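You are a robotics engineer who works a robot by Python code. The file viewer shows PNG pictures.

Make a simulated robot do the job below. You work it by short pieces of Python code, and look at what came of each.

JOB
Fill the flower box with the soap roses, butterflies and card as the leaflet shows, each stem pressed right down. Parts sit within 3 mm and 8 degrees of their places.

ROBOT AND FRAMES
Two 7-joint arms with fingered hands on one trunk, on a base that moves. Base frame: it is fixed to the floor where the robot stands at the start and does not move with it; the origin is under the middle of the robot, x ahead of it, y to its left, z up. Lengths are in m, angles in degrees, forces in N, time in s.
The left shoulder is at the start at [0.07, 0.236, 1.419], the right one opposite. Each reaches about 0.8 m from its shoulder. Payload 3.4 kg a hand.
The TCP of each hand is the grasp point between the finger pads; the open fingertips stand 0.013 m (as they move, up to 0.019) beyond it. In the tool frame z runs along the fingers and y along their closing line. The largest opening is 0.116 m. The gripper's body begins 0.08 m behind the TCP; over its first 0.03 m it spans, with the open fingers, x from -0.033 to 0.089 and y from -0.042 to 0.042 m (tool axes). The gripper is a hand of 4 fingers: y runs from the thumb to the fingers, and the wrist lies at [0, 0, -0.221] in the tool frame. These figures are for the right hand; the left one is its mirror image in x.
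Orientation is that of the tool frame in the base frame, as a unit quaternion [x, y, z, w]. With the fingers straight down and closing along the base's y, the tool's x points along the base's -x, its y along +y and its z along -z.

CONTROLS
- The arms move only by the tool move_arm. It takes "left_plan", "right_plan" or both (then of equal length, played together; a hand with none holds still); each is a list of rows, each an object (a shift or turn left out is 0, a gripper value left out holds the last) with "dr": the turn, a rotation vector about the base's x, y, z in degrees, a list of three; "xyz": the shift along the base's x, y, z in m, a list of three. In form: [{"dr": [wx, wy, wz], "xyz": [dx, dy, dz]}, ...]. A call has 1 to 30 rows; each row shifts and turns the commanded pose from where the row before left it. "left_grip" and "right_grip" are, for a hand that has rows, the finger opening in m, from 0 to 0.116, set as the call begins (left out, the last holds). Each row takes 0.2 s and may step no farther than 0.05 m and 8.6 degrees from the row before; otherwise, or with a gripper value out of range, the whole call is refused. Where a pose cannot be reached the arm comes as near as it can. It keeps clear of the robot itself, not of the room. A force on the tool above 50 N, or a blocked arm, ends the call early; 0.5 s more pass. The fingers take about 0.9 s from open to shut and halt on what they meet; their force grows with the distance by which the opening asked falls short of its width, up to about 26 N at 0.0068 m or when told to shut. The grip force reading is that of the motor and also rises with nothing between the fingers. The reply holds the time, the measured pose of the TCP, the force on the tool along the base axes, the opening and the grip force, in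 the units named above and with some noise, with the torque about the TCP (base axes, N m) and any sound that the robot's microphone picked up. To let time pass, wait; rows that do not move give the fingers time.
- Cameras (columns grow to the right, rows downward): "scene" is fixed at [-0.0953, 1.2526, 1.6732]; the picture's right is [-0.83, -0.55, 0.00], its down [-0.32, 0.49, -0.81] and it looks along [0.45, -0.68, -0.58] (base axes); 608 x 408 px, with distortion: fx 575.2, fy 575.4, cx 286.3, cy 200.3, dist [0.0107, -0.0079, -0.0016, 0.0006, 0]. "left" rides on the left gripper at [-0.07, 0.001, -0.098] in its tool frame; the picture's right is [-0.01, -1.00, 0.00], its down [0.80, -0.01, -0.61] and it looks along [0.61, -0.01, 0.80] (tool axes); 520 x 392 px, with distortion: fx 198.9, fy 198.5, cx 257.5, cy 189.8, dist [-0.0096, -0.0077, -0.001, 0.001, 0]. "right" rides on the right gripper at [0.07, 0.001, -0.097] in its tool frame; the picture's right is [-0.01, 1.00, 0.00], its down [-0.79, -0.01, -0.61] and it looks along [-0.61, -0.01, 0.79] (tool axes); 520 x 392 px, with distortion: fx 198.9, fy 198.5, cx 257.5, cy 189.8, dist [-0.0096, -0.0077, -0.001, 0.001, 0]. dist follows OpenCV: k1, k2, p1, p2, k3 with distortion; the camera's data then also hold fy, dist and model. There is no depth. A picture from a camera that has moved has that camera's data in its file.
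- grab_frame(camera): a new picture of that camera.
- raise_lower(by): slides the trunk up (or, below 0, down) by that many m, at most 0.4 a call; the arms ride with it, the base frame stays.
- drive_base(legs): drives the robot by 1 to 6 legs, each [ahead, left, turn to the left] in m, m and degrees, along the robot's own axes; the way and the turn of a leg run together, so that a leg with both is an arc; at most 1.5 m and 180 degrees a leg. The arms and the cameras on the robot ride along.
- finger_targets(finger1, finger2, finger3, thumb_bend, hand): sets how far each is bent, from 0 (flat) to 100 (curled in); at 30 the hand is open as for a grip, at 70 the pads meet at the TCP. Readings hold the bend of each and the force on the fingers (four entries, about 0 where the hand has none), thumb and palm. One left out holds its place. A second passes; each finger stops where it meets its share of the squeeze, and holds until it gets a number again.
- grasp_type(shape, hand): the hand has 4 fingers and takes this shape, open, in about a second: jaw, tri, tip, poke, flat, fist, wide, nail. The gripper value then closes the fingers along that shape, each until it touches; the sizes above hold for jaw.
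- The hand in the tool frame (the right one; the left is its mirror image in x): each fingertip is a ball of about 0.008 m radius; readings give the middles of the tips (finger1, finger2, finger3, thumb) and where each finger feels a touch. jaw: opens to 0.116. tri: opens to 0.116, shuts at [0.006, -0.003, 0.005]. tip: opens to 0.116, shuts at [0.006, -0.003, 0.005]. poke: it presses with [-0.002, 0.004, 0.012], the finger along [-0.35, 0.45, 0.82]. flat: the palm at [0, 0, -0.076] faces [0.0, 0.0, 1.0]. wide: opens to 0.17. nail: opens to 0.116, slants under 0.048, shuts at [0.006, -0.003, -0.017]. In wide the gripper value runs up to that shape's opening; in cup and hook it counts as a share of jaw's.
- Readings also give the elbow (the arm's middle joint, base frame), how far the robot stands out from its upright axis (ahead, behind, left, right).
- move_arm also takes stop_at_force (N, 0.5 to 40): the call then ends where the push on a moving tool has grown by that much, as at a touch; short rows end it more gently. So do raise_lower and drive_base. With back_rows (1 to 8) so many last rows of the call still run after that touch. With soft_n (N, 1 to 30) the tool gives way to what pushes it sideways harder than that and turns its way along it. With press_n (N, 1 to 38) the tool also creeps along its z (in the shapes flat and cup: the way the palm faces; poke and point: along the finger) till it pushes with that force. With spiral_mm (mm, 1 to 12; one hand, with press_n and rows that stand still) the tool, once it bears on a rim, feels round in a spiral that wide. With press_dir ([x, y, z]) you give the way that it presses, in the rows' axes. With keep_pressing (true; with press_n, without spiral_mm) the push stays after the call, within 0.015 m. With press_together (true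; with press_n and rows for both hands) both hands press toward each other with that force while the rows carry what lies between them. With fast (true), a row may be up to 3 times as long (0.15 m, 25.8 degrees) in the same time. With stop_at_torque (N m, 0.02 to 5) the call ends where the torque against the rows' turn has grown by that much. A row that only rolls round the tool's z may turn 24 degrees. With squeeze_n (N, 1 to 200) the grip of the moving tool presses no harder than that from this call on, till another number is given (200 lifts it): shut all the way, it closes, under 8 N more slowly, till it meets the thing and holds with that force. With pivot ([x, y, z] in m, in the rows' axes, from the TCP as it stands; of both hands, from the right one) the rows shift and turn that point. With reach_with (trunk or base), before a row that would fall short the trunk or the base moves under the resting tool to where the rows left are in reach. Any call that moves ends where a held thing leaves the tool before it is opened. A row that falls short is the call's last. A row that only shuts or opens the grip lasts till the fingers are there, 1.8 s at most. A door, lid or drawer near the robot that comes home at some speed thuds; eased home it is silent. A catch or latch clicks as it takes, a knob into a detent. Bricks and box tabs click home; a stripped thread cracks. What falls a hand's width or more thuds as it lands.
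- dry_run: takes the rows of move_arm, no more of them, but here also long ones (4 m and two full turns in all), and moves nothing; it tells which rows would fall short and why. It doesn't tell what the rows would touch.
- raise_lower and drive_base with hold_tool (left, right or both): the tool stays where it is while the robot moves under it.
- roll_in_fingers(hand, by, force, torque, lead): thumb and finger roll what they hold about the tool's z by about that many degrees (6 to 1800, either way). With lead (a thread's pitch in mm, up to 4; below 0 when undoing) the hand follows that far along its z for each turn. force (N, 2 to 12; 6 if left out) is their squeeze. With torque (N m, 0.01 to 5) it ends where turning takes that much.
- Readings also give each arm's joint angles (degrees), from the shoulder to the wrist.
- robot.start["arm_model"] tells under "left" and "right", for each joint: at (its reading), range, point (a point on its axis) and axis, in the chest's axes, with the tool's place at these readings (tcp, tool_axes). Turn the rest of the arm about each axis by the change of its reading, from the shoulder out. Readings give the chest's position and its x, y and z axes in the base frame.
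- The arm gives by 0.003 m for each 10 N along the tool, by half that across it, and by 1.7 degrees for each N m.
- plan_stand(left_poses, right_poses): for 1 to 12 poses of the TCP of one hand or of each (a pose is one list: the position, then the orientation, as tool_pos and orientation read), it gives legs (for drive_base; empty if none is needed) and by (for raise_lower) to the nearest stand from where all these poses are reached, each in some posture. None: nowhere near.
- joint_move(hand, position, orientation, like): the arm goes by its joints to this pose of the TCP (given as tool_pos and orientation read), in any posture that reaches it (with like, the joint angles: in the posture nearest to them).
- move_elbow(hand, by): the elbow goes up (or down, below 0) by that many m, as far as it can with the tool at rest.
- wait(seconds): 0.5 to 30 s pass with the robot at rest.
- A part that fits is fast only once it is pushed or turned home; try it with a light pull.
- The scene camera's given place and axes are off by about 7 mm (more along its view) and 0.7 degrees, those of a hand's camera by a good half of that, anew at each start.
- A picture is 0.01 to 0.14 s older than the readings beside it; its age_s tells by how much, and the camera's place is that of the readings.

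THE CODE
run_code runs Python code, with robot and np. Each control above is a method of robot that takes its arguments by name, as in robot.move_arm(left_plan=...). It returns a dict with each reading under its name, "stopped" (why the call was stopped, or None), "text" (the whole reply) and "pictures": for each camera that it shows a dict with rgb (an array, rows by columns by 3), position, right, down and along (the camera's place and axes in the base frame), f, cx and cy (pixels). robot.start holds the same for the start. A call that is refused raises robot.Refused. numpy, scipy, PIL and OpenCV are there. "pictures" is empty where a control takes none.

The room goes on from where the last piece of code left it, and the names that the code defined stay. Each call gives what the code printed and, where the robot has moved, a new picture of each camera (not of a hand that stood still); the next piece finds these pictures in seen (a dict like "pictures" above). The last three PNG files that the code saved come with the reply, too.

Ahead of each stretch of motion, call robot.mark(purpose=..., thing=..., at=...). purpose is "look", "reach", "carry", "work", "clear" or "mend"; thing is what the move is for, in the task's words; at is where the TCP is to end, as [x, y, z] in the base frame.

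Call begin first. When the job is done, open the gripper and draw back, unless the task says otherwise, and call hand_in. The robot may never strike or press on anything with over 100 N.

Request:
begin()

```text
The code runs in /workdir/runs/start0.
time_s: 0.0
left_tool_pos: [0.4826, 0.1575, 1.045]
left_orientation: [0.0, 1.0, 0.0, -0.001]
left_ft_force: [-0.5, 0.2, -0.7]
left_ft_torque: [-0.01, 0.02, 0.02]
left_finger_gap: 0.1158
left_grip_force: 0.0
left_shape: jaw
left_bend: [30.0, 30.0, 30.0, 30.0]
left_finger forces: [0.0, 0.0, 0.0, 0.0, 0.1, 0.0]
left_fingertips: [[-0.0184, 0.0666, 0.0052], [0.0188, 0.0661, 0.0047], [0.0188, -0.0662, 0.005], [-0.0187, -0.0653, 0.0047]]
left_joint angles: [55.5, 36.2, -71.1, 91.6, -117.4, 87.8, -38.8]
left_elbow: [0.273, 0.3747, 1.2947]
right_tool_pos: [0.4825, -0.2791, 1.0503]
right_orientation: [0.0, 1.0, 0.0, -0.001]
right_ft_force: [-0.3, 0.2, -0.2]
right_ft_torque: [0.0, -0.02, -0.01]
right_finger_gap: 0.1158
right_grip_force: 0.0
right_shape: jaw
right_bend: [30.0, 30.0, 30.0, 30.0]
right_finger forces: [0.0, 0.0, 0.0, 0.1, 0.0, 0.0]
right_fingertips: [[0.0188, 0.066, 0.0051], [-0.0196, 0.0663, 0.0052], [-0.0199, -0.0664, 0.0048], [0.019, -0.0661, 0.0053]]
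right_joint angles: [20.8, 0.6, 6.8, 94.0, -2.0, -114.6, -97.4]
right_elbow: [0.1959, -0.2418, 1.1709]
trunk travel left (down, up): [-0.926, 0.014]
robot x, y, heading: [-0.0044, -0.0005, 0.0]
stands out: [0.579, 0.263, 0.449, 0.354]
chest position: [0.0038, -0.0, 1.42]
chest axes: [[1.0, 0.0, -0.0028], [0.0, 1.0, -0.0001], [0.0028, 0.0001, 1.0]]
at 0 s; pictures: scene, right, left
```

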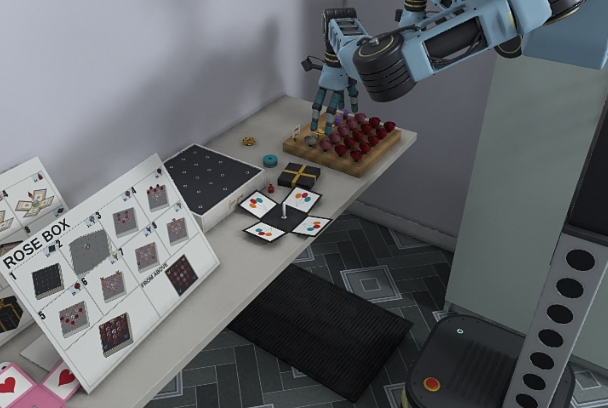

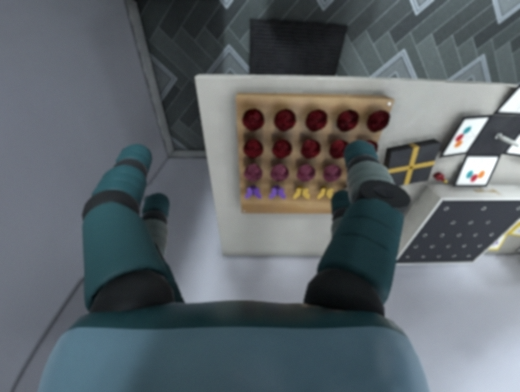

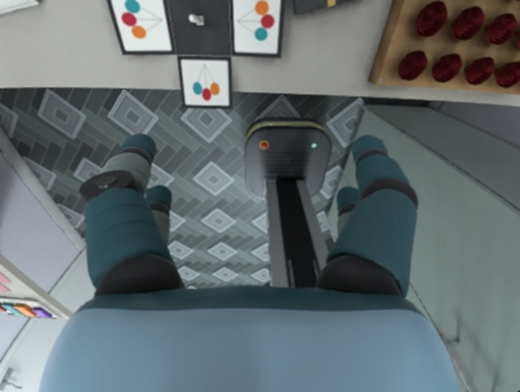

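```python
import numpy as np, cv2
from PIL import Image
S=robot.start
print(S.keys())
for k,v in S['pictures'].items():
    print(k,{a:(b if a!='rgb' else b.shape) for a,b in v.items()})
print(S['arm_model'])
def save(img,name,crop=None,z=1):
    im=Image.fromarray(img)
    if crop: im=im.crop(crop)
    if z!=1: im=im.resize((int(im.width*z),int(im.height*z)),Image.LANCZOS)
    im.save(name)
sc=S['pictures']['scene']['rgb']
save(sc,'a.png',(0,140,240,400),5)
save(sc,'b.png',(150,80,430,260),5)
save(S['pictures']['right']['rgb'],'c.png',(200,60,520,280),4)
```

```text
dict_keys(['stopped', 'text', 'time_s', 'left_tool_pos', 'left_orientation', 'left_ft_force', 'left_ft_torque', 'left_finger_gap', 'left_grip_force', 'left_shape', 'left_bend', 'left_finger forces', 'left_fingertips', 'left_joint angles', 'left_elbow', 'right_tool_pos', 'right_orientation', 'right_ft_force', 'right_ft_torque', 'right_finger_gap', 'right_grip_force', 'right_shape', 'right_bend', 'right_finger forces', 'right_fingertips', 'right_joint angles', 'right_elbow', 'trunk travel left (down, up)', 'robot x, y, heading', 'stands out', 'chest position', 'chest axes', 'pictures', 'arm_model'])
scene {'position': array([-0.0953,  1.2526,  1.6732]), 'right': array([-0.8345, -0.5511,  0.    ]), 'down': array([-0.3203,  0.4851, -0.8137]), 'along': array([ 0.4484, -0.679 , -0.5813]), 'f': 575.2, 'cx': 286.3, 'cy': 200.3, 'fy': 575.4, 'dist': array([ 0.0107, -0.0079, -0.0016,  0.0006,  0.    ]), 'model': 'radial', 'age_s': 0.114, 'rgb': (408, 608, 3)}
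right {'position': array([ 0.4119, -0.2788,  1.1491]), 'right': array([ 0.009 ,  1.    , -0.0012]), 'down': array([ 0.7952, -0.0064,  0.6063]), 'along': array([ 0.6062, -0.0065, -0.7953]), 'f': 198.9, 'cx': 257.5, 'cy': 189.8, 'fy': 198.5, 'dist': array([-0.0096, -0.0077, -0.001 ,  0.001 ,  0.    ]), 'model': 'radial', 'age_s': 0.133, 'rgb': (392, 520, 3)}
left {'position': array([0.5538, 0.1559, 1.1437]), 'right': array([ 0.0085, -1.    ,  0.001 ]), 'down': array([-0.7942, -0.0062,  0.6077]), 'along': array([-0.6077, -0.0059, -0.7943]), 'f': 198.9, 'cx': 257.5, 'cy': 189.8, 'fy': 198.5, 'dist': array([-0.0096, -0.0077, -0.001 ,  0.001 ,  0.    ]), 'model': 'radial', 'age_s': 0.131, 'rgb': (392, 520, 3)}
{'left': {'at': [55.45, 36.24, -71.06, 91.56, -117.39, 87.8, -38.81], 'range': [[-66.0, 170.0], [-23.0, 147.0], [-147.0, 147.0], [2.0, 144.0], [-164.0, 164.0], [-115.0, 115.0], [-172.0, 172.0]], 'point': [[0.066, 0.169, 0.0003], [0.066, 0.2359, 0.0003], [0.1206, 0.2845, -0.0371], [0.2665, 0.3758, -0.1256], [0.347, 0.3165, -0.1422], [0.4763, 0.1558, -0.1495], [0.4765, 0.1558, -0.2045]], 'axis': [[0.0, -1.0, -0.0001], [0.5648, -0.0001, 0.8253], [-0.6656, -0.5912, 0.4554], [-0.3758, -0.2617, -0.889], [-0.6265, 0.7786, 0.0356], [0.7792, 0.6268, 0.0037], [-0.0046, -0.0001, 1.0]], 'slides': [False, False, False, False, False, False, False], 'tcp': [0.4773, 0.1558, -0.3709], 'tool_axes': [[-1.0, 0.0, -0.0046], [0.0, 1.0, 0.0001], [0.0046, 0.0001, -1.0]]}, 'right': {'at': [20.82, 0.61, 6.82, 93.98, -2.03, -114.63, -97.44], 'range': [[-66.0, 170.0], [-23.0, 147.0], [-147.0, 147.0], [2.0, 144.0], [-164.0, 164.0], [-115.0, 115.0], [-172.0, 172.0]], 'point': [[0.066, -0.1693, 0.0003], [0.066, -0.2362, 0.0003], [0.0954, -0.2371, -0.0763], [0.1905, -0.2425, -0.2449], [0.29, -0.2545, -0.23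], [0.4756, -0.2788, -0.1432], [0.4759, -0.2788, -0.1982]], 'axis': [[0.0, -1.0, -0.0001], [-0.9337, 0.0, -0.3581], [0.3581, -0.0105, -0.9336], [-0.1146, -0.9929, -0.0328], [0.8995, -0.1177, 0.4207], [-0.1295, -0.9916, -0.0007], [0.0045, 0.0001, -1.0]], 'slides': [False, False, False, False, False, False, False], 'tcp': [0.4766, -0.2788, -0.3646], 'tool_axes': [[-1.0, 0.0, -0.0045], [0.0, 1.0, 0.0001], [0.0045, 0.0001, -1.0]]}}
at 0 s; pictures: a.png, b.png, c.png
```

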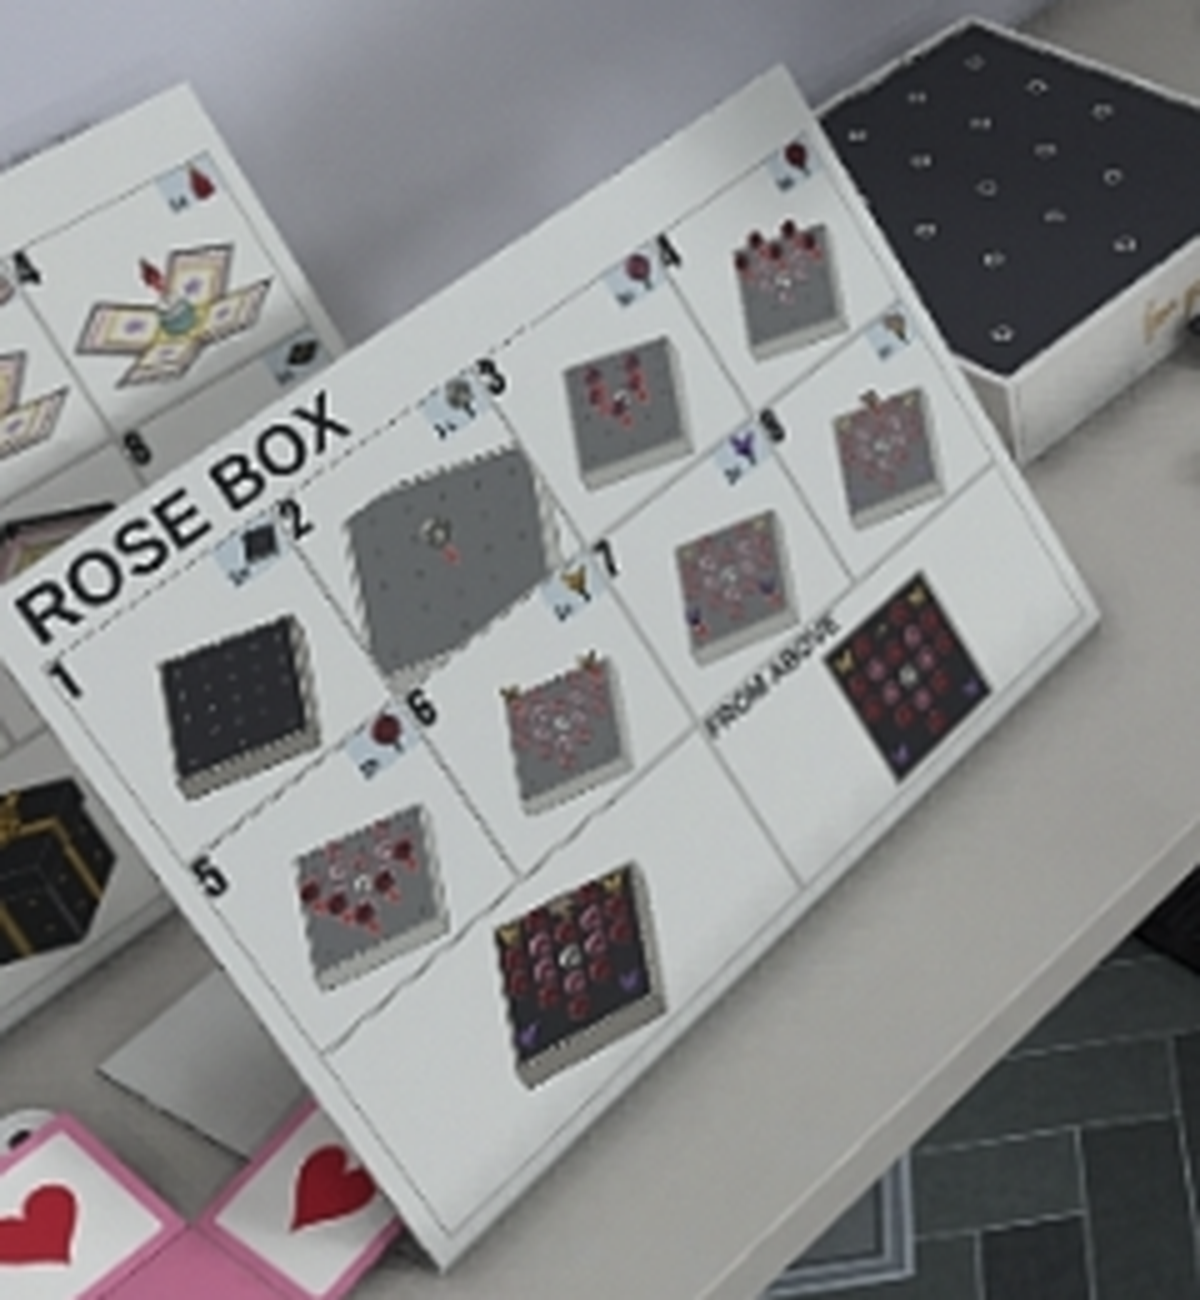

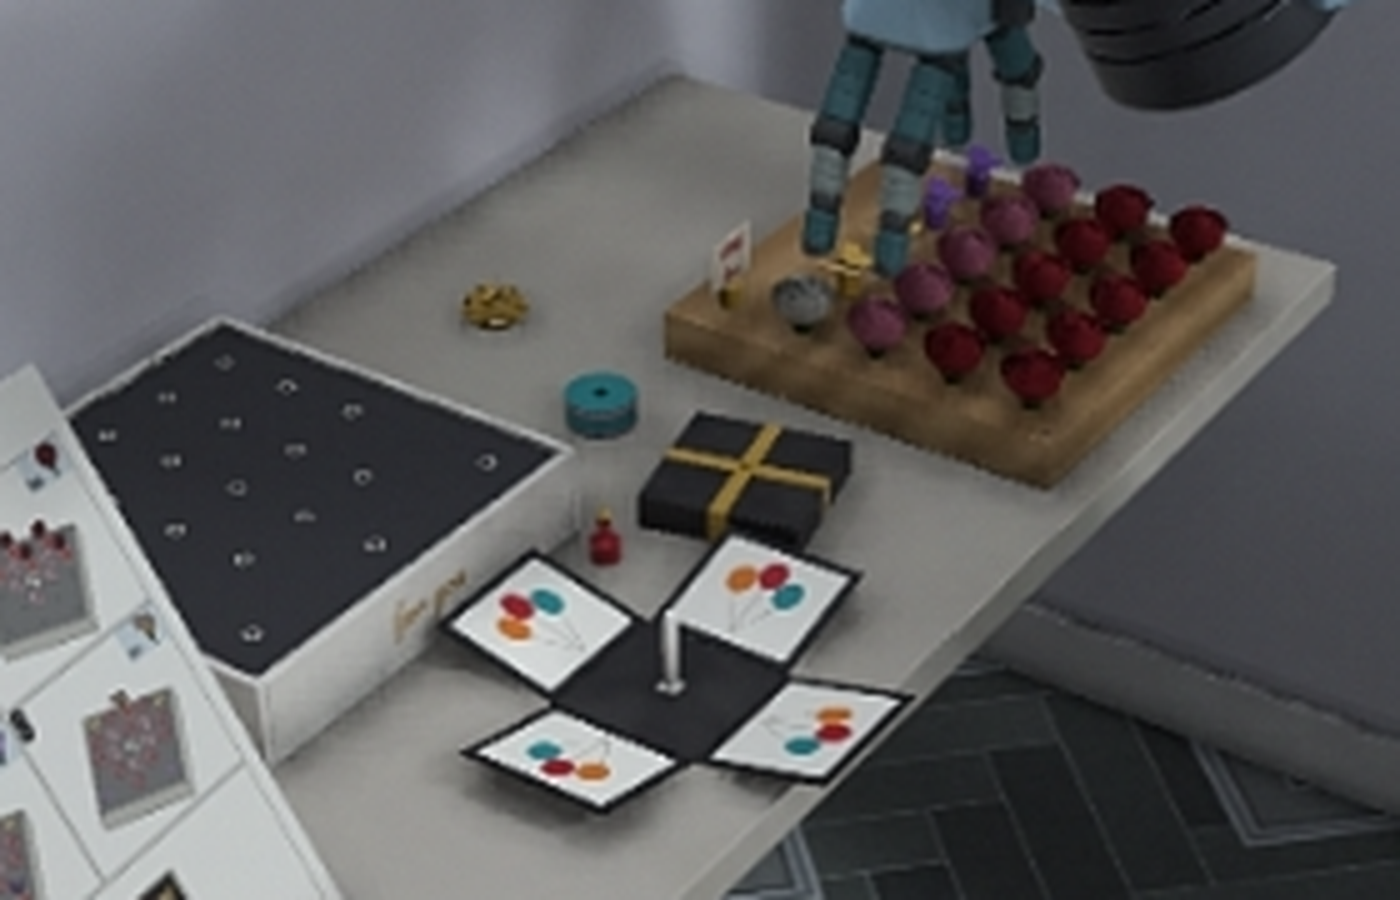

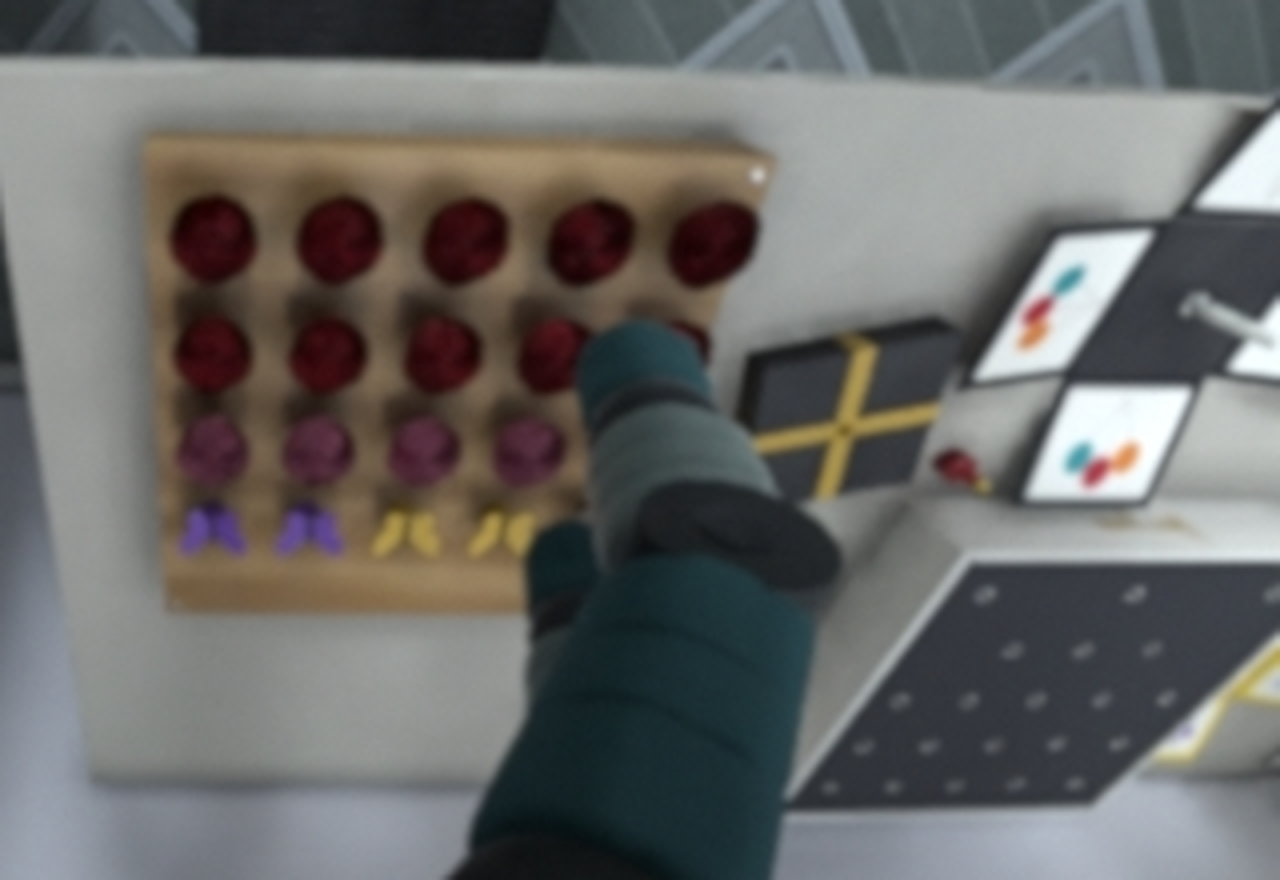

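```python
def grab(cam,n=1):
    ims=[]
    for i in range(n):
        r=robot.grab_frame(camera=cam)
        p=r['pictures'][cam]
        ims.append(p['rgb'].astype(np.float32))
    p=dict(p); p['avg']=np.mean(ims,0); p['rgb']=np.clip(p['avg']+.5,0,255).astype(np.uint8)
    return p
import time
t=time.time()
P0={c:grab(c,12) for c in ['scene','right','left']}
print(time.time()-t)
for c in P0: print({a:b for a,b in P0[c].items() if a not in('rgb','avg')})
sc=P0['scene']['rgb']
# leaflet corners in scene px
src=np.float32([[-10,272],[156.3,152.8],[220.2,264],[88.5,394.5]])
save(sc,'a.png',(80,140,230,300),8)
save(sc,'b.png',(10,200,160,380),7)
```

```text
13.638786792755127
{'position': array([-0.0953,  1.2526,  1.6732]), 'right': array([-0.8345, -0.5511,  0.    ]), 'down': array([-0.3203,  0.4851, -0.8137]), 'along': array([ 0.4484, -0.679 , -0.5813]), 'f': 575.2, 'cx': 286.3, 'cy': 200.3, 'fy': 575.4, 'dist': array([ 0.0107, -0.0079, -0.0016,  0.0006,  0.    ]), 'model': 'radial', 'age_s': 0.114}
{'position': array([ 0.4119, -0.2788,  1.1491]), 'right': array([ 0.009 ,  1.    , -0.0012]), 'down': array([ 0.7952, -0.0064,  0.6063]), 'along': array([ 0.6062, -0.0065, -0.7953]), 'f': 198.9, 'cx': 257.5, 'cy': 189.8, 'fy': 198.5, 'dist': array([-0.0096, -0.0077, -0.001 ,  0.001 ,  0.    ]), 'model': 'radial', 'age_s': 0.133}
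{'position': array([0.5538, 0.1559, 1.1437]), 'right': array([ 0.0085, -1.    ,  0.001 ]), 'down': array([-0.7942, -0.0062,  0.6077]), 'along': array([-0.6077, -0.0059, -0.7943]), 'f': 198.9, 'cx': 257.5, 'cy': 189.8, 'fy': 198.5, 'dist': array([-0.0096, -0.0077, -0.001 ,  0.001 ,  0.    ]), 'model': 'radial', 'age_s': 0.131}
at 0 s; pictures: a.png, b.png
```

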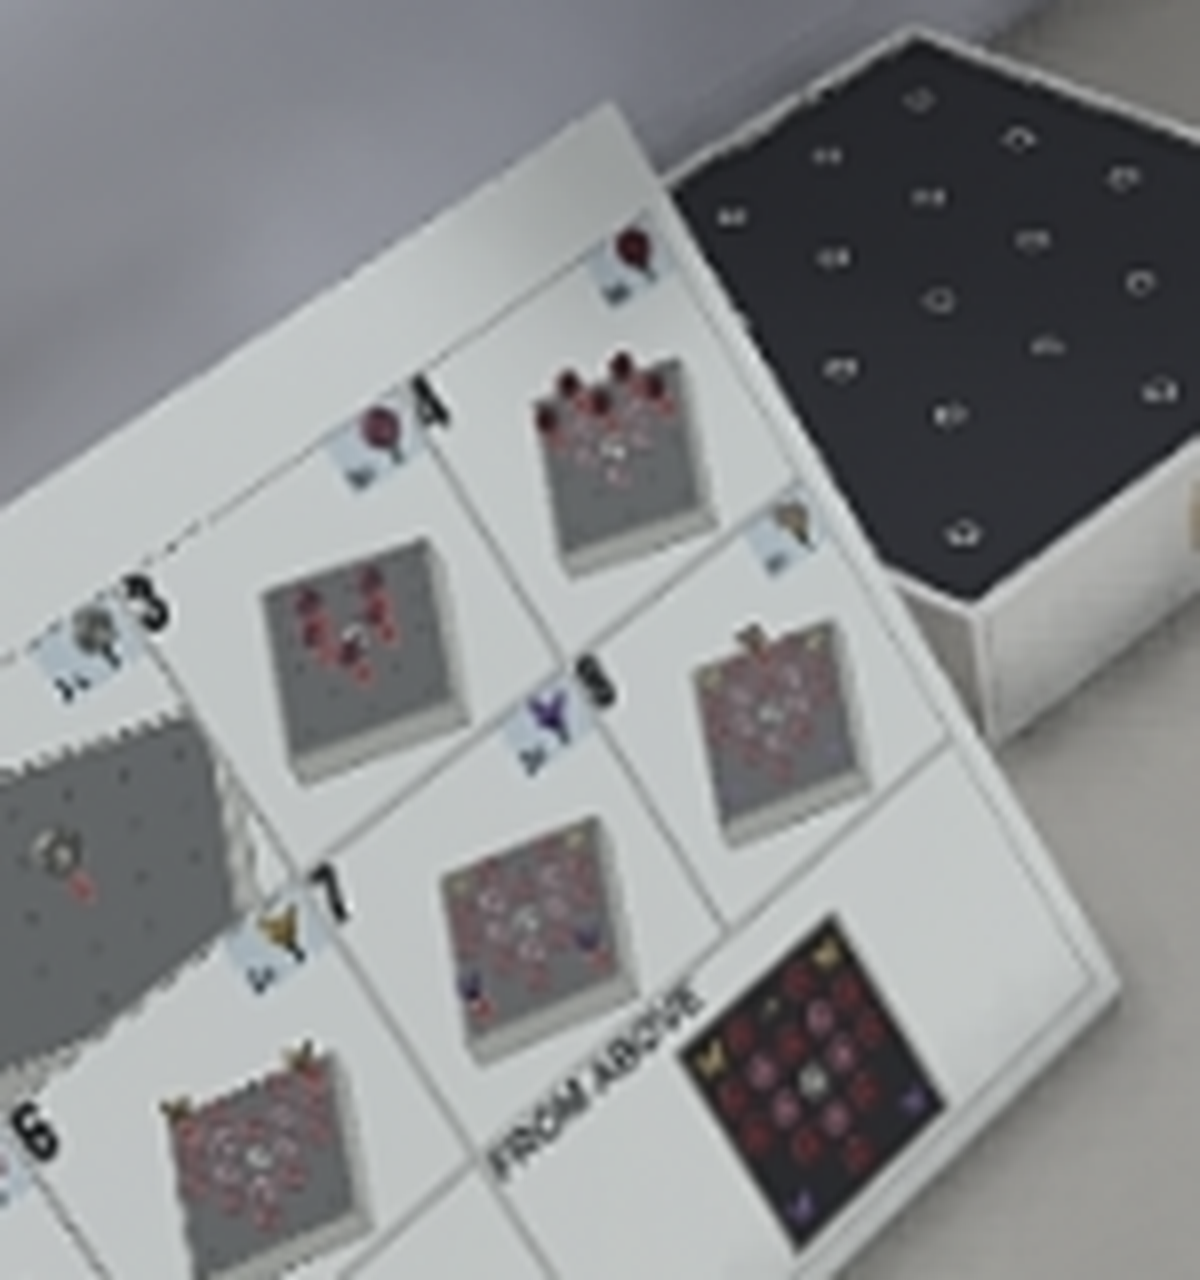

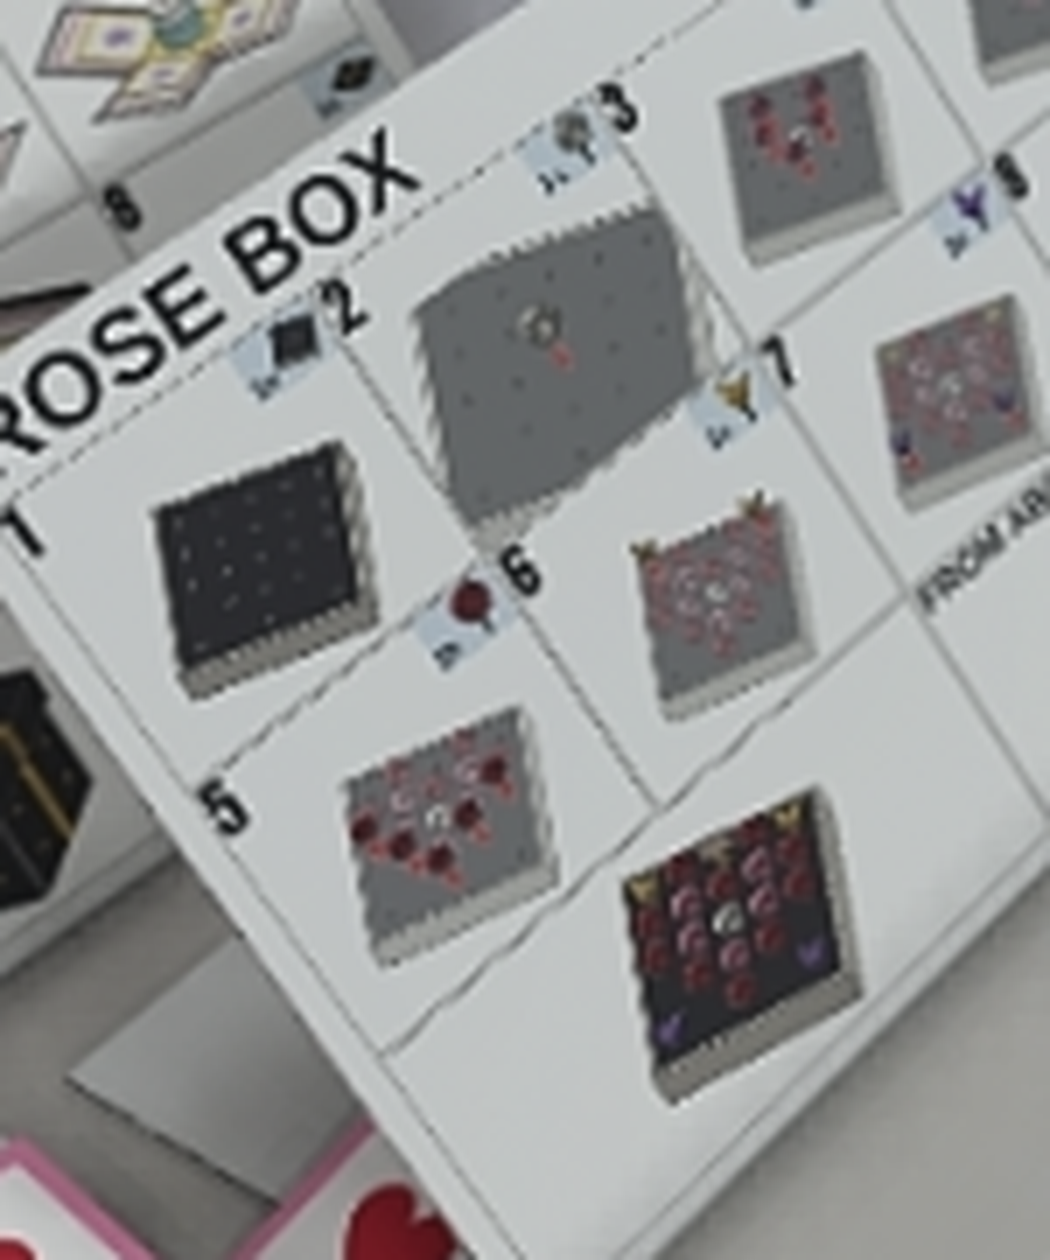

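```python
from scipy.spatial.transform import Rotation as Rot
from scipy.optimize import least_squares
def Kof(p): return np.array([[p['f'],0,p['cx']],[0,p['fy'],p['cy']],[0,0,1.]])
def Rof(p):
    R=np.stack([p['right'],p['down'],p['along']],1)
    u,s,vt=np.linalg.svd(R); return u@vt
def ray(p,uv):
    n=cv2.undistortPoints(np.array(uv,float).reshape(-1,1,2),Kof(p),np.array(p['dist'],float)).reshape(-1,2)
    d=np.c_[n,np.ones(len(n))]@Rof(p).T
    return d/np.linalg.norm(d,axis=1,keepdims=True)
def proj(p,X):
    X=np.array(X,float).reshape(-1,3)
    c=(X-p['position'])@Rof(p)
    return cv2.projectPoints(c,np.zeros(3),np.zeros(3),Kof(p),np.array(p['dist'],float))[0].reshape(-1,2)
def onz(p,uv,z):
    d=ray(p,uv); t=(z-p['position'][2])/d[:,2]
    return p['position']+d*t[:,None]
def tri(obs):
    A=np.zeros((3,3));b=np.zeros(3)
    for p,uv in obs:
        d=ray(p,uv)[0];M=np.eye(3)-np.outer(d,d);A+=M;b+=M@p['position']
    X=np.linalg.solve(A,b)
    return X,[np.round(proj(p,X)[0]-uv,1) for p,uv in obs]
np.set_printoptions(precision=4,suppress=True,linewidth=150)
def b2s(x,y): return np.array([150+x/5-.5,80+y/5-.5])
def c2r(x,y): return np.array([200+x/4-.5,60+y/4-.5])
ps,pr,pl=P0['scene'],P0['right'],P0['left']
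prs={'box near right corner':((572,452),(968,553)),
 'hole near right':((487,462),(986,595)),
 'hole near mid':((375,544),(1134,594)),
 'hole far right':((225,362),(830,787)),
 'tray near left corner':((1047,452),(775,157)),
 'tray near right':((1255,250),(146,140)),
 'rose nl':((1032,372),(712,243)),
 'rose nr':((1198,230),(213,238)),
 'pink r':((1051,187),(213,450)),
 'table far r':((675,73),(90,778)),
 'lid':((748,470),(845,428)),
}
for k,(a,b) in prs.items():
    print(k,*tri([(ps,b2s(*a)),(pr,c2r(*b))]))
save(pr['rgb'],'a.png',(380,160,520,280),8)
save(pl['rgb'],'b.png',(340,0,520,110),7)
```

```text
box near right corner [0.7095 0.1453 0.7989] [array([0.6, 0.7]), array([0.1, 1.2])]
hole near right [0.7449 0.178  0.797 ] [array([0.6, 0.8]), array([0.1, 1.2])]
hole near mid [0.747  0.276  0.7961] [array([0.7, 0.9]), array([0.1, 1.2])]
hole far right [0.9442 0.1723 0.7947] [array([0.3, 0.5]), array([0.1, 0.6])]
tray near left corner [ 0.5014 -0.0389  0.7742] [array([1.2, 0.6]), array([0. , 2.4])]
tray near right [ 0.4935 -0.3148  0.7831] [array([2. , 0.6]), array([1.2, 4.1])]
rose nl [ 0.5302 -0.0705  0.8024] [array([1.2, 0.7]), array([0.1, 2.4])]
rose nr [ 0.5264 -0.2878  0.8006] [array([1. , 0.4]), array([0.4, 2. ])]
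pink r [ 0.6345 -0.2909  0.7992] [array([0.5, 0.4]), array([0.1, 1. ])]
table far r [ 1.009  -0.4086  0.7371] [array([0.2, 0.4]), array([-0.1,  0.5])]
lid [0.6442 0.0624 0.766 ] [array([0.6, 0.6]), array([0.1, 1.1])]
at 0 s; pictures: a.png, b.png
```

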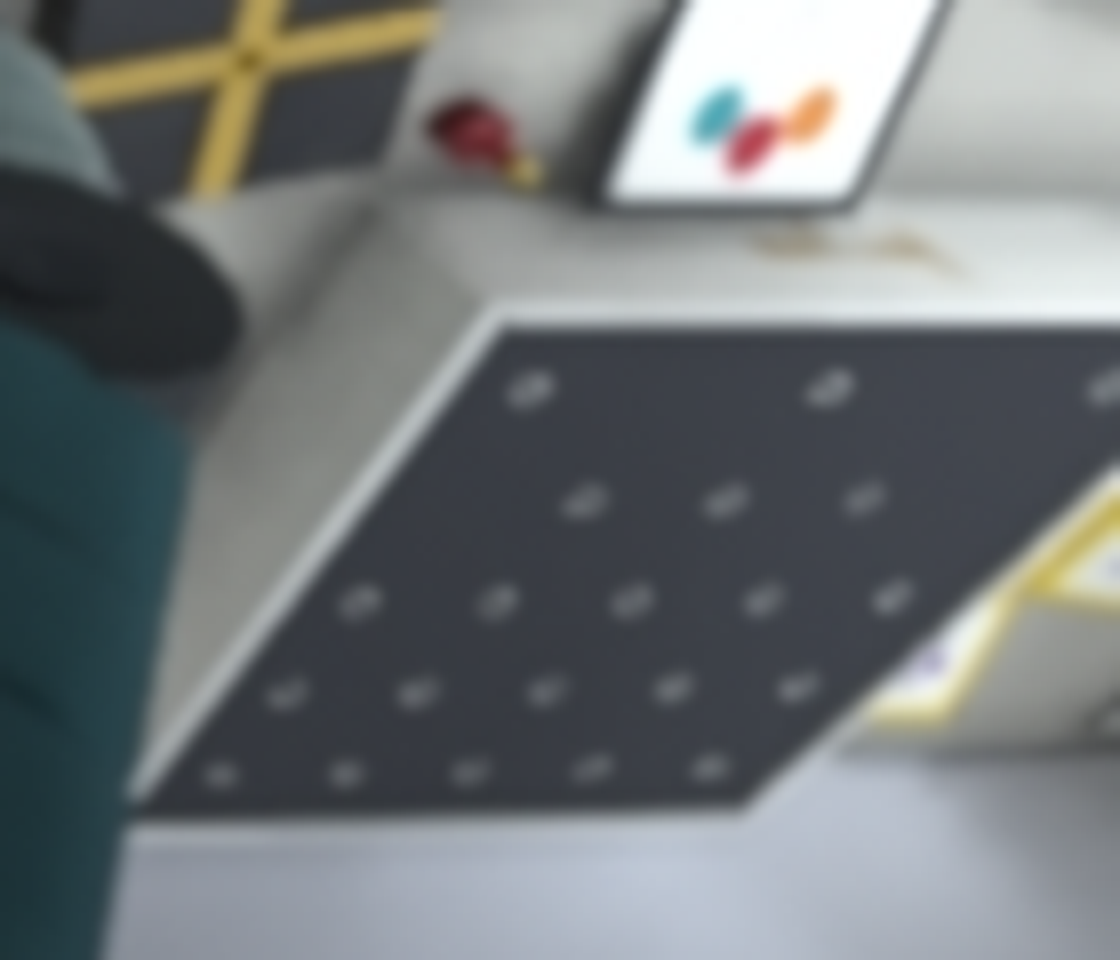

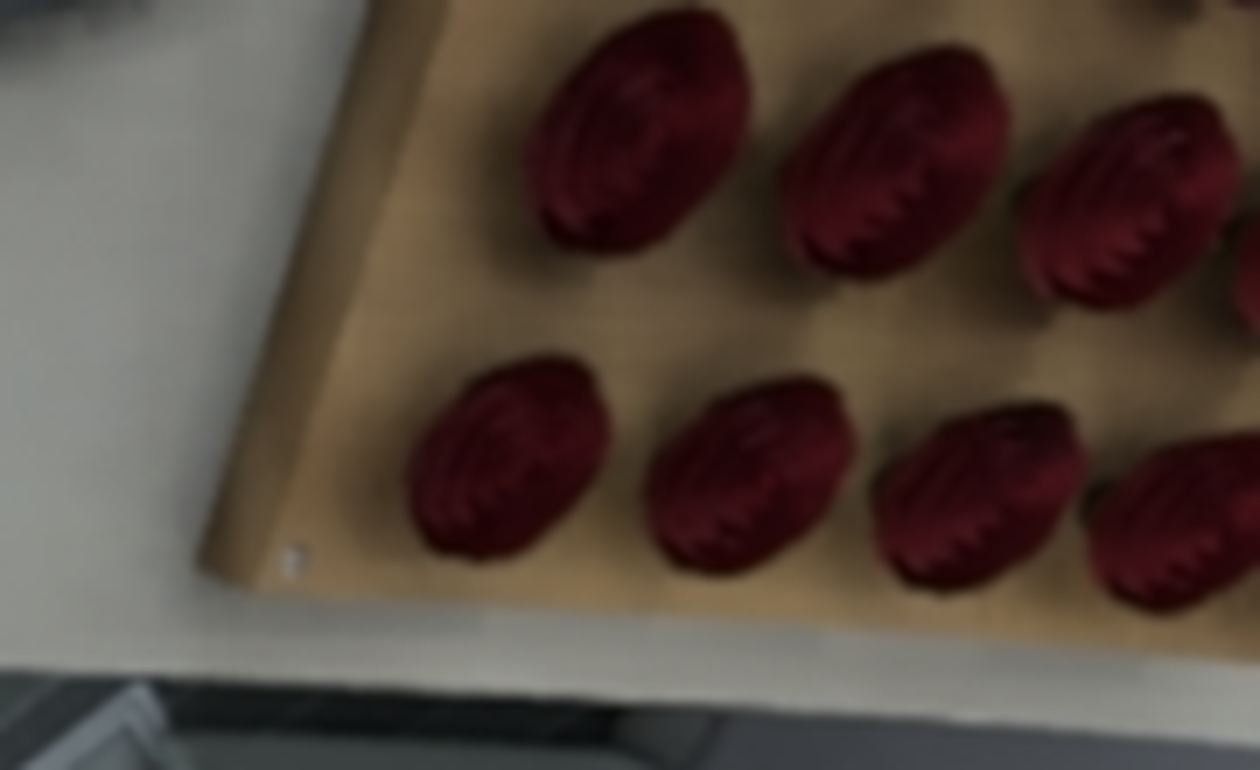

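```python
# leaflet: bottom corners on the table
def a2s(x,y): return np.array([x/5-.5,140+y/5-.5])
zt=0.742
BL=onz(ps,a2s(441,1270),zt)[0]; BR=onz(ps,a2s(1098,622),zt)[0]
print('leaflet bottom',BL,BR,np.linalg.norm(BL-BR))
e=(BL-BR)/np.linalg.norm(BL-BR)
d=ray(ps,a2s(781,64))[0]; t=((BR-ps['position'])@e)/(d@e); TR=ps['position']+t*d
print('top right',TR,np.linalg.norm(TR-BR))
TL=TR+BL-BR
print('TL',TL,proj(ps,TL))
print('mat',onz(ps,[[228,327],[290,264],[413,322],[352,404]],0))
print('table edge',onz(ps,[[417,133],[140,405]],zt))
print('base',onz(ps,[[400,400],[415,345],[447,313],[500,320]],0.25))
print('wall foot',onz(ps,[[352,215],[455,255]],0), 'cabinet',onz(ps,[[443,305]],0))
print('expl box',onz(ps,[b2s(672,688),b2s(910,698),b2s(465,752),b2s(535,552)],zt+0.005))
# rectify leaflet
W,H=1500,int(1500*np.linalg.norm(TR-BR)/np.linalg.norm(BL-BR))
u,v=np.meshgrid(np.linspace(0,1,W),np.linspace(0,1,H))
X=TL+u[...,None]*(TR-TL)+v[...,None]*(BL-TL)
uv=proj(ps,X.reshape(-1,3)).reshape(H,W,2).astype(np.float32)
im=cv2.remap(ps['rgb'],uv[...,0],uv[...,1],cv2.INTER_LANCZOS4)
save(im,'a.png')
Q=[0,1,0,0]
pts=[(0.527,-0.29),(0.69,-0.29),(0.53,-0.07),(0.745,-0.07),(0.745,0.175),(0.745,0.375),(0.945,0.175),(0.945,0.375)]
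poses=[[x,y,0.81]+Q for x,y in pts]+[[0.945,0.375,0.88]+Q,[0.527,-0.29,0.88]+Q,[0.53,-0.07,0.88]+Q]
print(robot.plan_stand(right_poses=poses)['text'])
print(robot.plan_stand(left_poses=poses)['text'])
```

```text
leaflet bottom [0.5899 0.8976 0.742 ] [0.6129 0.4745 0.742 ] 0.42377226370231597
top right [0.7654 0.4827 1.008 ] 0.30675139886271774
TL [0.7424 0.9059 1.008 ] [[ -6.8726 260.5425]]
mat [[ 0.922   0.117   0.    ]
 [ 0.9204 -0.3144 -0.    ]
 [ 0.3421 -0.2968  0.    ]
 [ 0.3661  0.1555  0.    ]]
table edge [[ 0.4723 -0.3953  0.742 ]
 [ 0.4892  0.8611  0.742 ]]
base [[ 0.1889  0.2319  0.25  ]
 [ 0.233   0.0209  0.25  ]
 [ 0.1983 -0.165   0.25  ]
 [ 0.0418 -0.2311  0.25  ]]
wall foot [[ 0.8632 -0.7747  0.    ]
 [ 0.3454 -0.765   0.    ]] cabinet [[ 0.2786 -0.4465  0.    ]]
expl box [[0.5821 0.2384 0.747 ]
 [0.472  0.1763 0.747 ]
 [0.6411 0.3429 0.747 ]
 [0.7178 0.175  0.747 ]]
legs: [[0.375, 0.3, 0.0], [0.0, 0.0, 30.0]]
by: -0.2
legs: [[0.3, 0.075, 0.0], [0.0, 0.0, -60.0]]
by: -0.2
at 0 s; pictures: scene, a.png
```

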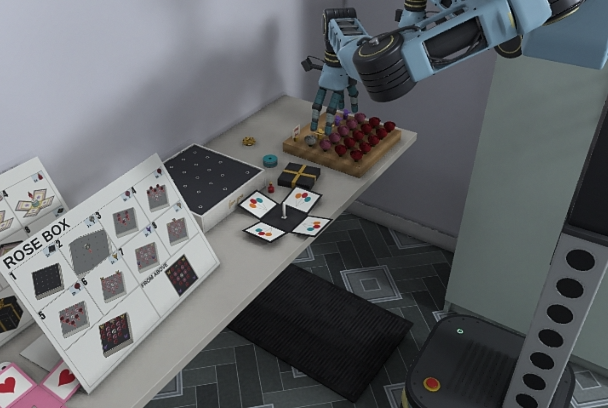

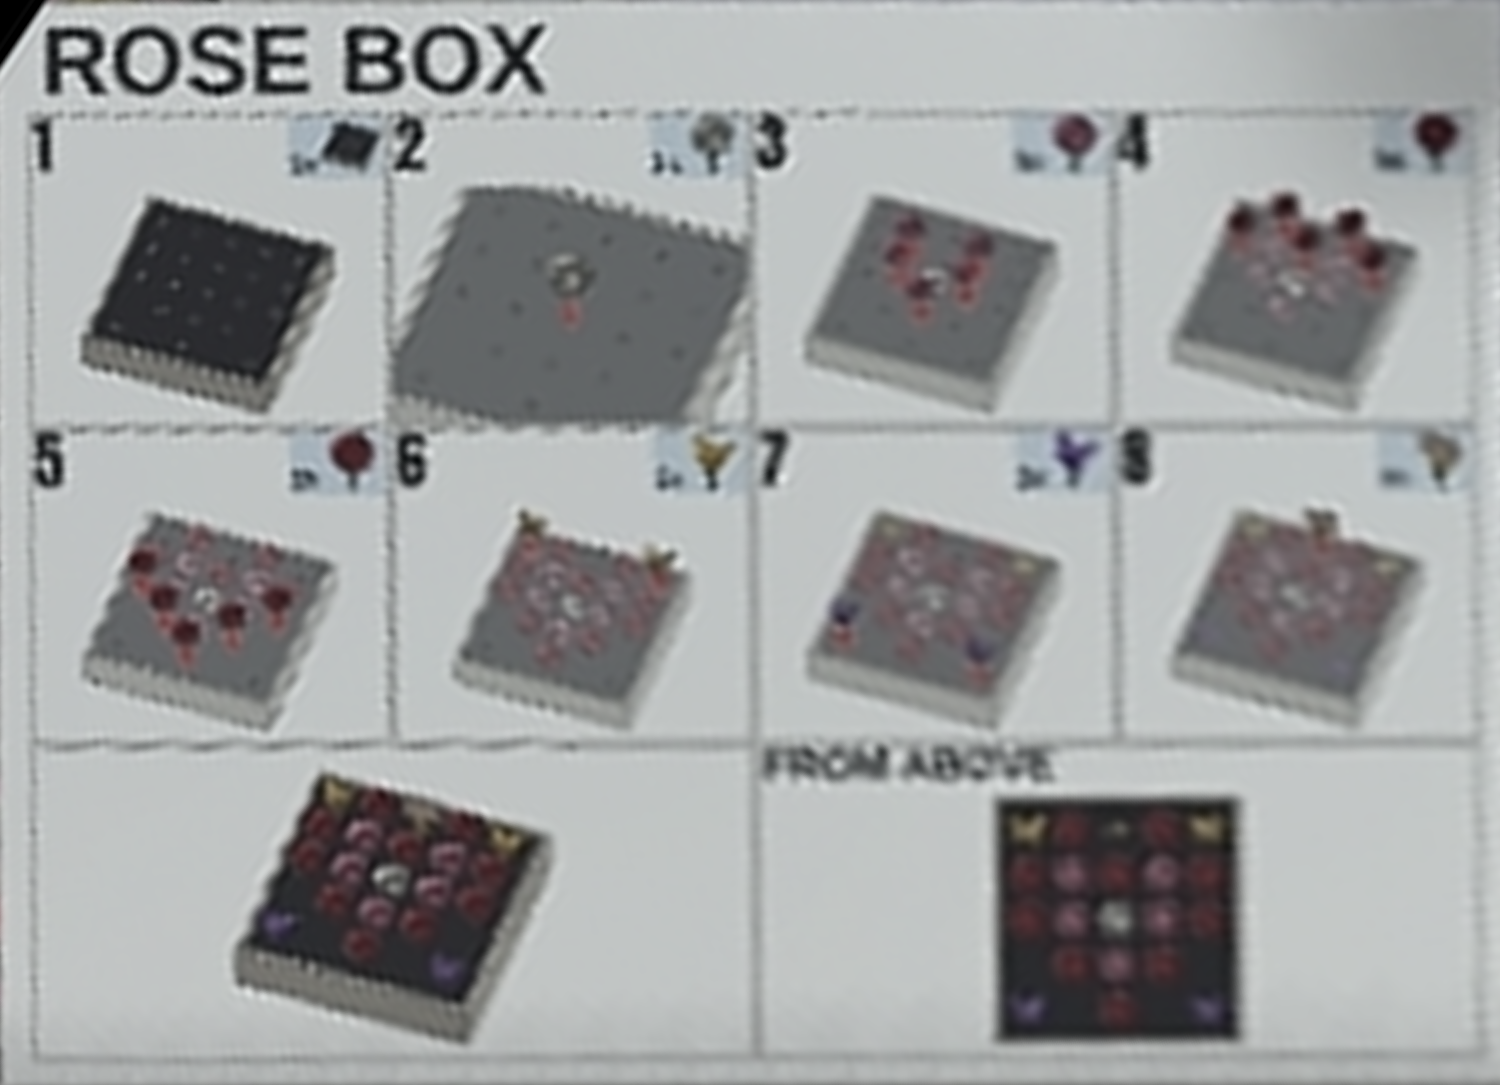

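```python
AM=S['arm_model']
def fk(hand,q):
    m=AM[hand];R=np.eye(3);t=np.zeros(3);pts=[]
    for i in range(7):
        a=np.array(m['axis'][i]);a=a/np.linalg.norm(a);p=np.array(m['point'][i])
        pts.append(R@p+t)
        Ri=Rot.from_rotvec(a*np.radians(q[i]-m['at'][i])).as_matrix()
        t=t+R@(p-Ri@p);R=R@Ri
    return R@np.array(m['tcp'])+t,R@np.array(m['tool_axes']).T,np.array(pts)
def ik(hand,p,R,q0,w=0.002):
    rg=np.array(AM[hand]['range']);q0=np.clip(q0,rg[:,0]+1,rg[:,1]-1)
    def f(q):
        x,Rq,_=fk(hand,q)
        return np.r_[(x-p)*100,Rot.from_matrix(Rq@R.T).as_rotvec()*20,w*(q-q0)]
    s=least_squares(f,q0,bounds=(rg[:,0],rg[:,1]),max_nfev=60)
    return s.x,np.linalg.norm(s.fun[:6])
RD=Rot.from_quat([0,1,0,0]).as_matrix()
def Rz(a): return Rot.from_euler('z',a,degrees=True).as_matrix()
def tochest(st,p,R):
    c=np.array([st[0],st[1],1.42+st[3]])+Rz(st[2])@[0.008,0,0]
    return Rz(st[2]).T@(np.array(p)-c),Rz(st[2]).T@R
q0=np.array(S['right_joint angles'])
for st in [(0.375,0.3,30,-0.2),(0.375,0.33,15,-0.22),(0.33,0.33,20,-0.25),(0.375,0.36,0,-0.25)]:
    print(st)
    q=q0.copy()
    for x,y in [(0.69,-0.07),(0.845,0.275),(0.945,0.375),(0.745,0.375),(0.745,0.175),(0.945,0.175),(0.69,-0.29),(0.527,-0.29),(0.53,-0.07)]:
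        for z in (0.81,0.89):
            p,R=tochest(st,(x,y,z),RD)
            q,e=ik('right',p,R,q)
            el=fk('right',q)[2][3]
            print('  ',x,y,z,np.round(q),round(e,2),np.round(Rz(st[2])@el+[st[0],st[1],1.42+st[3]],2))
# robot column and chest from scene picture (plane y=0.06)
def ony(p,uv,y):
    d=ray(p,uv); t=(y-p['position'][1])/d[:,1]
    return p['position']+d*t[:,None]
print(ony(ps,[[507,405],[560,235],[600,245],[590,130]],0.05),ony(ps,[[530,60],[560,62],[600,60]],0.12))
```

```text
(0.375, 0.3, 30, -0.2)
   0.69 -0.07 0.81 [ -25.  -12.   71.  128.   21. -107. -124.] 0.0 [0.44 0.1  0.97]
   0.69 -0.07 0.89 [ -40.   -1.   72.  137.   41. -115. -107.] 0.0 [0.42 0.03 1.  ]
   0.845 0.275 0.81 [   1.  -10.   10.  112.  -11. -111.  -73.] 0.0 [0.56 0.18 0.95]
   0.845 0.275 0.89 [   6.  -23.   14.  122.  -28. -115.  -87.] 2.06 [0.55 0.24 0.97]
   0.945 0.375 0.81 [ 31. -17.  19.  74. -24. -99. -73.] 0.0 [0.65 0.27 1.01]
   0.945 0.375 0.89 [  35.  -18.   17.   83.  -27. -112.  -75.] 0.0 [0.66 0.28 1.02]
   0.745 0.375 0.81 [ -10.  -23.  -10.  115.  -25. -107.  -61.] 0.0 [0.48 0.22 0.97]
   0.745 0.375 0.89 [  -9.  -23.  -16.  126.  -29. -115.  -62.] 2.03 [0.48 0.22 0.97]
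   0.745 0.175 0.81 [ -26.  -14.   17.  136.   -4. -108.  -83.] 0.0 [0.44 0.13 0.97]
   0.745 0.175 0.89 [ -18.  -23.   18.  144.  -19. -115.  -94.] 2.83 [0.45 0.19 0.97]
   0.945 0.175 0.81 [  16.   -2.   30.   95.  -11. -108.  -92.] 0.0 [0.64 0.18 0.96]
   0.945 0.175 0.89 [  32.  -15.   43.  103.  -35. -115. -110.] 0.0 [0.67 0.25 1.  ]
   0.69 -0.29 0.81 [  -8.   24.  103.   79.    2. -104. -161.] 0.0 [ 0.59 -0.01  0.98]
   0.69 -0.29 0.89 [ -23.   26.   98.   88.   22. -115. -148.] 0.0 [ 0.54 -0.05  1.01]
   0.527 -0.29 0.81 [ -31.    8.  109.   85.   27. -102. -166.] 0.0 [0.46 0.   0.99]
   0.527 -0.29 0.89 [ -34.   10.  114.   94.   30. -114. -163.] 0.0 [ 0.45 -0.02  1.01]
   0.53 -0.07 0.81 [   2.  -23.  119.  131.    9. -113. -172.] 1.72 [0.5  0.2  0.96]
   0.53 -0.07 0.89 [   5.  -23.  123.  144.    9. -115. -172.] 3.71 [0.52 0.21 0.96]
(0.375, 0.33, 15, -0.22)
   0.69 -0.07 0.81 [ -17.   -2.   54.  126.   14. -114. -122.] 0.0 [0.44 0.09 0.93]
   0.69 -0.07 0.89 [ -39.   23.   55.  134.   49. -115.  -92.] 0.0 [ 0.4  -0.04  1.  ]
   0.845 0.275 0.81 [  17.   17.  -25.  102.   24. -110.  -46.] 0.0 [0.62 0.08 0.95]
   0.845 0.275 0.89 [  31.   29.  -34.  109.   45. -115.  -31.] 0.0 [0.67 0.04 1.  ]
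   0.945 0.375 0.81 [ 49.   7. -44.  58.  36. -94. -43.] 0.0 [0.72 0.16 1.04]
   0.945 0.375 0.89 [  53.    9.  -42.   67.   38. -105.  -41.] 0.0 [0.73 0.16 1.05]
   0.745 0.375 0.81 [  24.   17.  -52.  108.   31. -108.  -17.] 0.0 [0.64 0.09 0.96]
   0.745 0.375 0.89 [  38.   20.  -55.  115.   47. -115.   -6.] 0.0 [0.69 0.09 1.  ]
   0.745 0.175 0.81 [  9.  64. -40. 130.  51. -86. -22.] 0.0 [ 0.6  -0.1   1.07]
   0.745 0.175 0.89 [ 15.  68. -33. 139.  64. -96. -19.] 0.0 [ 0.62 -0.11  1.09]
   0.945 0.175 0.81 [ 39.  42. -44.  83.  54. -91. -50.] 0.0 [ 0.69 -0.01  1.05]
   0.945 0.175 0.89 [  44.   45.  -41.   90.   59. -101.  -47.] 0.0 [ 0.7  -0.01  1.07]
   0.69 -0.29 0.81 [  67.  113. -113.   80.  112.  -49. -119.] 0.0 [ 0.49 -0.15  1.22]
   0.69 -0.29 0.89 [  63.  123.  -98.   87.  108.  -60. -117.] 0.0 [ 0.45 -0.15  1.25]
   0.527 -0.29 0.81 [  73.  138. -124.   91.  106.  -45. -132.] 0.0 [ 0.37 -0.12  1.24]
   0.527 -0.29 0.89 [  65.  146. -111.   98.  109.  -54. -133.] 0.0 [ 0.35 -0.1   1.28]
   0.53 -0.07 0.81 [  64.  147. -131.  139.   56.  -38.  -75.] 0.0 [ 0.35 -0.1   1.28]
   0.53 -0.07 0.89 [  13.  147. -103.  144.  126.   -8. -122.] 1.59 [ 0.49 -0.06  1.41]
(0.33, 0.33, 20, -0.25)
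   0.69 -0.07 0.81 [ -25.   13.   54.  124.   30. -115. -106.] 0.0 [0.41 0.02 0.93]
   0.69 -0.07 0.89 [ -42.   31.   61.  130.   58. -115.  -86.] 0.0 [ 0.4  -0.07  1.  ]
   0.845 0.275 0.81 [  19.   15.  -13.  100.   20. -115.  -54.] 0.0 [0.6  0.11 0.93]
   0.845 0.275 0.89 [  36.   36.  -31.  105.   52. -115.  -32.] 0.0 [0.67 0.04 1.  ]
   0.945 0.375 0.81 [ 55.  12. -43.  53.  41. -94. -46.] 0.0 [0.71 0.17 1.03]
   0.945 0.375 0.89 [  60.   14.  -41.   61.   43. -105.  -43.] 0.0 [0.72 0.17 1.05]
   0.745 0.375 0.81 [  29.   23.  -46.  109.   38. -109.  -17.] 0.0 [0.64 0.1  0.95]
   0.745 0.375 0.89 [  43.   27.  -51.  114.   55. -115.   -6.] 0.0 [0.68 0.09 1.  ]
   0.745 0.175 0.81 [  8.  71. -32. 129.  61. -85. -23.] 0.0 [ 0.6  -0.09  1.07]
   0.745 0.175 0.89 [ 15.  77. -24. 135.  74. -93. -21.] 0.0 [ 0.6  -0.1   1.11]
   0.945 0.175 0.81 [ 42.  46. -42.  77.  58. -92. -53.] 0.0 [0.68 0.01 1.04]
   0.945 0.175 0.89 [  48.   49.  -39.   83.   62. -103.  -51.] 0.0 [0.69 0.   1.06]
   0.69 -0.29 0.81 [  76.  117. -113.   75.  107.  -58. -118.] 0.0 [ 0.46 -0.14  1.18]
   0.69 -0.29 0.89 [  71.  124.  -97.   81.  105.  -70. -117.] 0.0 [ 0.44 -0.14  1.21]
   0.527 -0.29 0.81 [  78.  144. -118.   90.  101.  -56. -130.] 0.0 [ 0.34 -0.11  1.2 ]
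   0.527 -0.29 0.89 [  58.  147. -108.   96.  118.  -55. -135.] 0.0 [ 0.36 -0.09  1.28]
   0.53 -0.07 0.81 [  53.  147. -121.  140.   68.  -34.  -74.] 0.0 [ 0.36 -0.09  1.29]
   0.53 -0.07 0.89 [   2.  147.  -95.  144.  164.   -4. -148.] 3.0 [ 0.52 -0.04  1.38]
(0.375, 0.36, 0, -0.25)
   0.69 -0.07 0.81 [  21.  -18.   55.  120.  -30. -115. -156.] 0.0 [0.55 0.18 0.93]
   0.69 -0.07 0.89 [  43.  -23.   62.  125.  -56. -115. -172.] 0.84 [0.63 0.21 0.99]
   0.845 0.275 0.81 [  19.  -23.   -7.   91.  -21. -112.  -84.] 0.0 [0.55 0.23 0.94]
   0.845 0.275 0.89 [  19.  -23.  -10.  101.  -22. -115.  -84.] 3.74 [0.55 0.24 0.94]
   0.945 0.375 0.81 [ 58. -23. -15.  29.   1. -90. -63.] 0.01 [0.67 0.24 1.06]
   0.945 0.375 0.89 [  59.  -23.  -15.   42.    1. -104.  -63.] 0.0 [0.67 0.24 1.07]
   0.745 0.375 0.81 [  24.    1.  -50.  101.   20. -115.  -34.] 0.0 [0.57 0.14 0.93]
   0.745 0.375 0.89 [  48.   10.  -62.  106.   52. -115.  -12.] 0.0 [0.66 0.1  1.  ]
   0.745 0.175 0.81 [ 33.  51. -56. 122.  55. -95. -31.] 0.0 [ 0.56 -0.07  1.02]
   0.745 0.175 0.89 [  41.   51.  -49.  128.   66. -106.  -27.] 0.0 [ 0.58 -0.08  1.04]
   0.945 0.175 0.81 [ 57.  24. -59.  65.  56. -91. -58.] 0.0 [0.67 0.03 1.04]
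   0.945 0.175 0.89 [  63.   26.  -56.   71.   60. -101.  -55.] 0.0 [0.68 0.02 1.07]
   0.69 -0.29 0.81 [  50.   95.  -81.   73.  103.  -62. -115.] 0.0 [ 0.45 -0.15  1.17]
   0.69 -0.29 0.89 [  54.  101.  -73.   79.  101.  -73. -113.] 0.0 [ 0.42 -0.15  1.19]
   0.527 -0.29 0.81 [  57.  119. -103.   92.  109.  -49. -126.] 0.0 [ 0.35 -0.13  1.22]
   0.527 -0.29 0.89 [  55.  128.  -91.   97.  110.  -60. -127.] 0.0 [ 0.32 -0.11  1.25]
   0.53 -0.07 0.81 [  61.  130. -110.  140.   67.  -50.  -75.] 0.0 [ 0.3  -0.1   1.24]
   0.53 -0.07 0.89 [ 65. 142. -95. 144.  88. -63. -89.] 1.12 [ 0.26 -0.07  1.25]
[[-0.0702  0.05    0.2139]
 [-0.0517  0.05    0.8409]
 [-0.1339  0.05    0.849 ]
 [-0.0387  0.05    1.1084]] [[ 0.096   0.12    1.2508]
 [ 0.0436  0.12    1.2584]
 [-0.0199  0.12    1.276 ]]
at 0 s; pictures: none, as the robot has not moved
```

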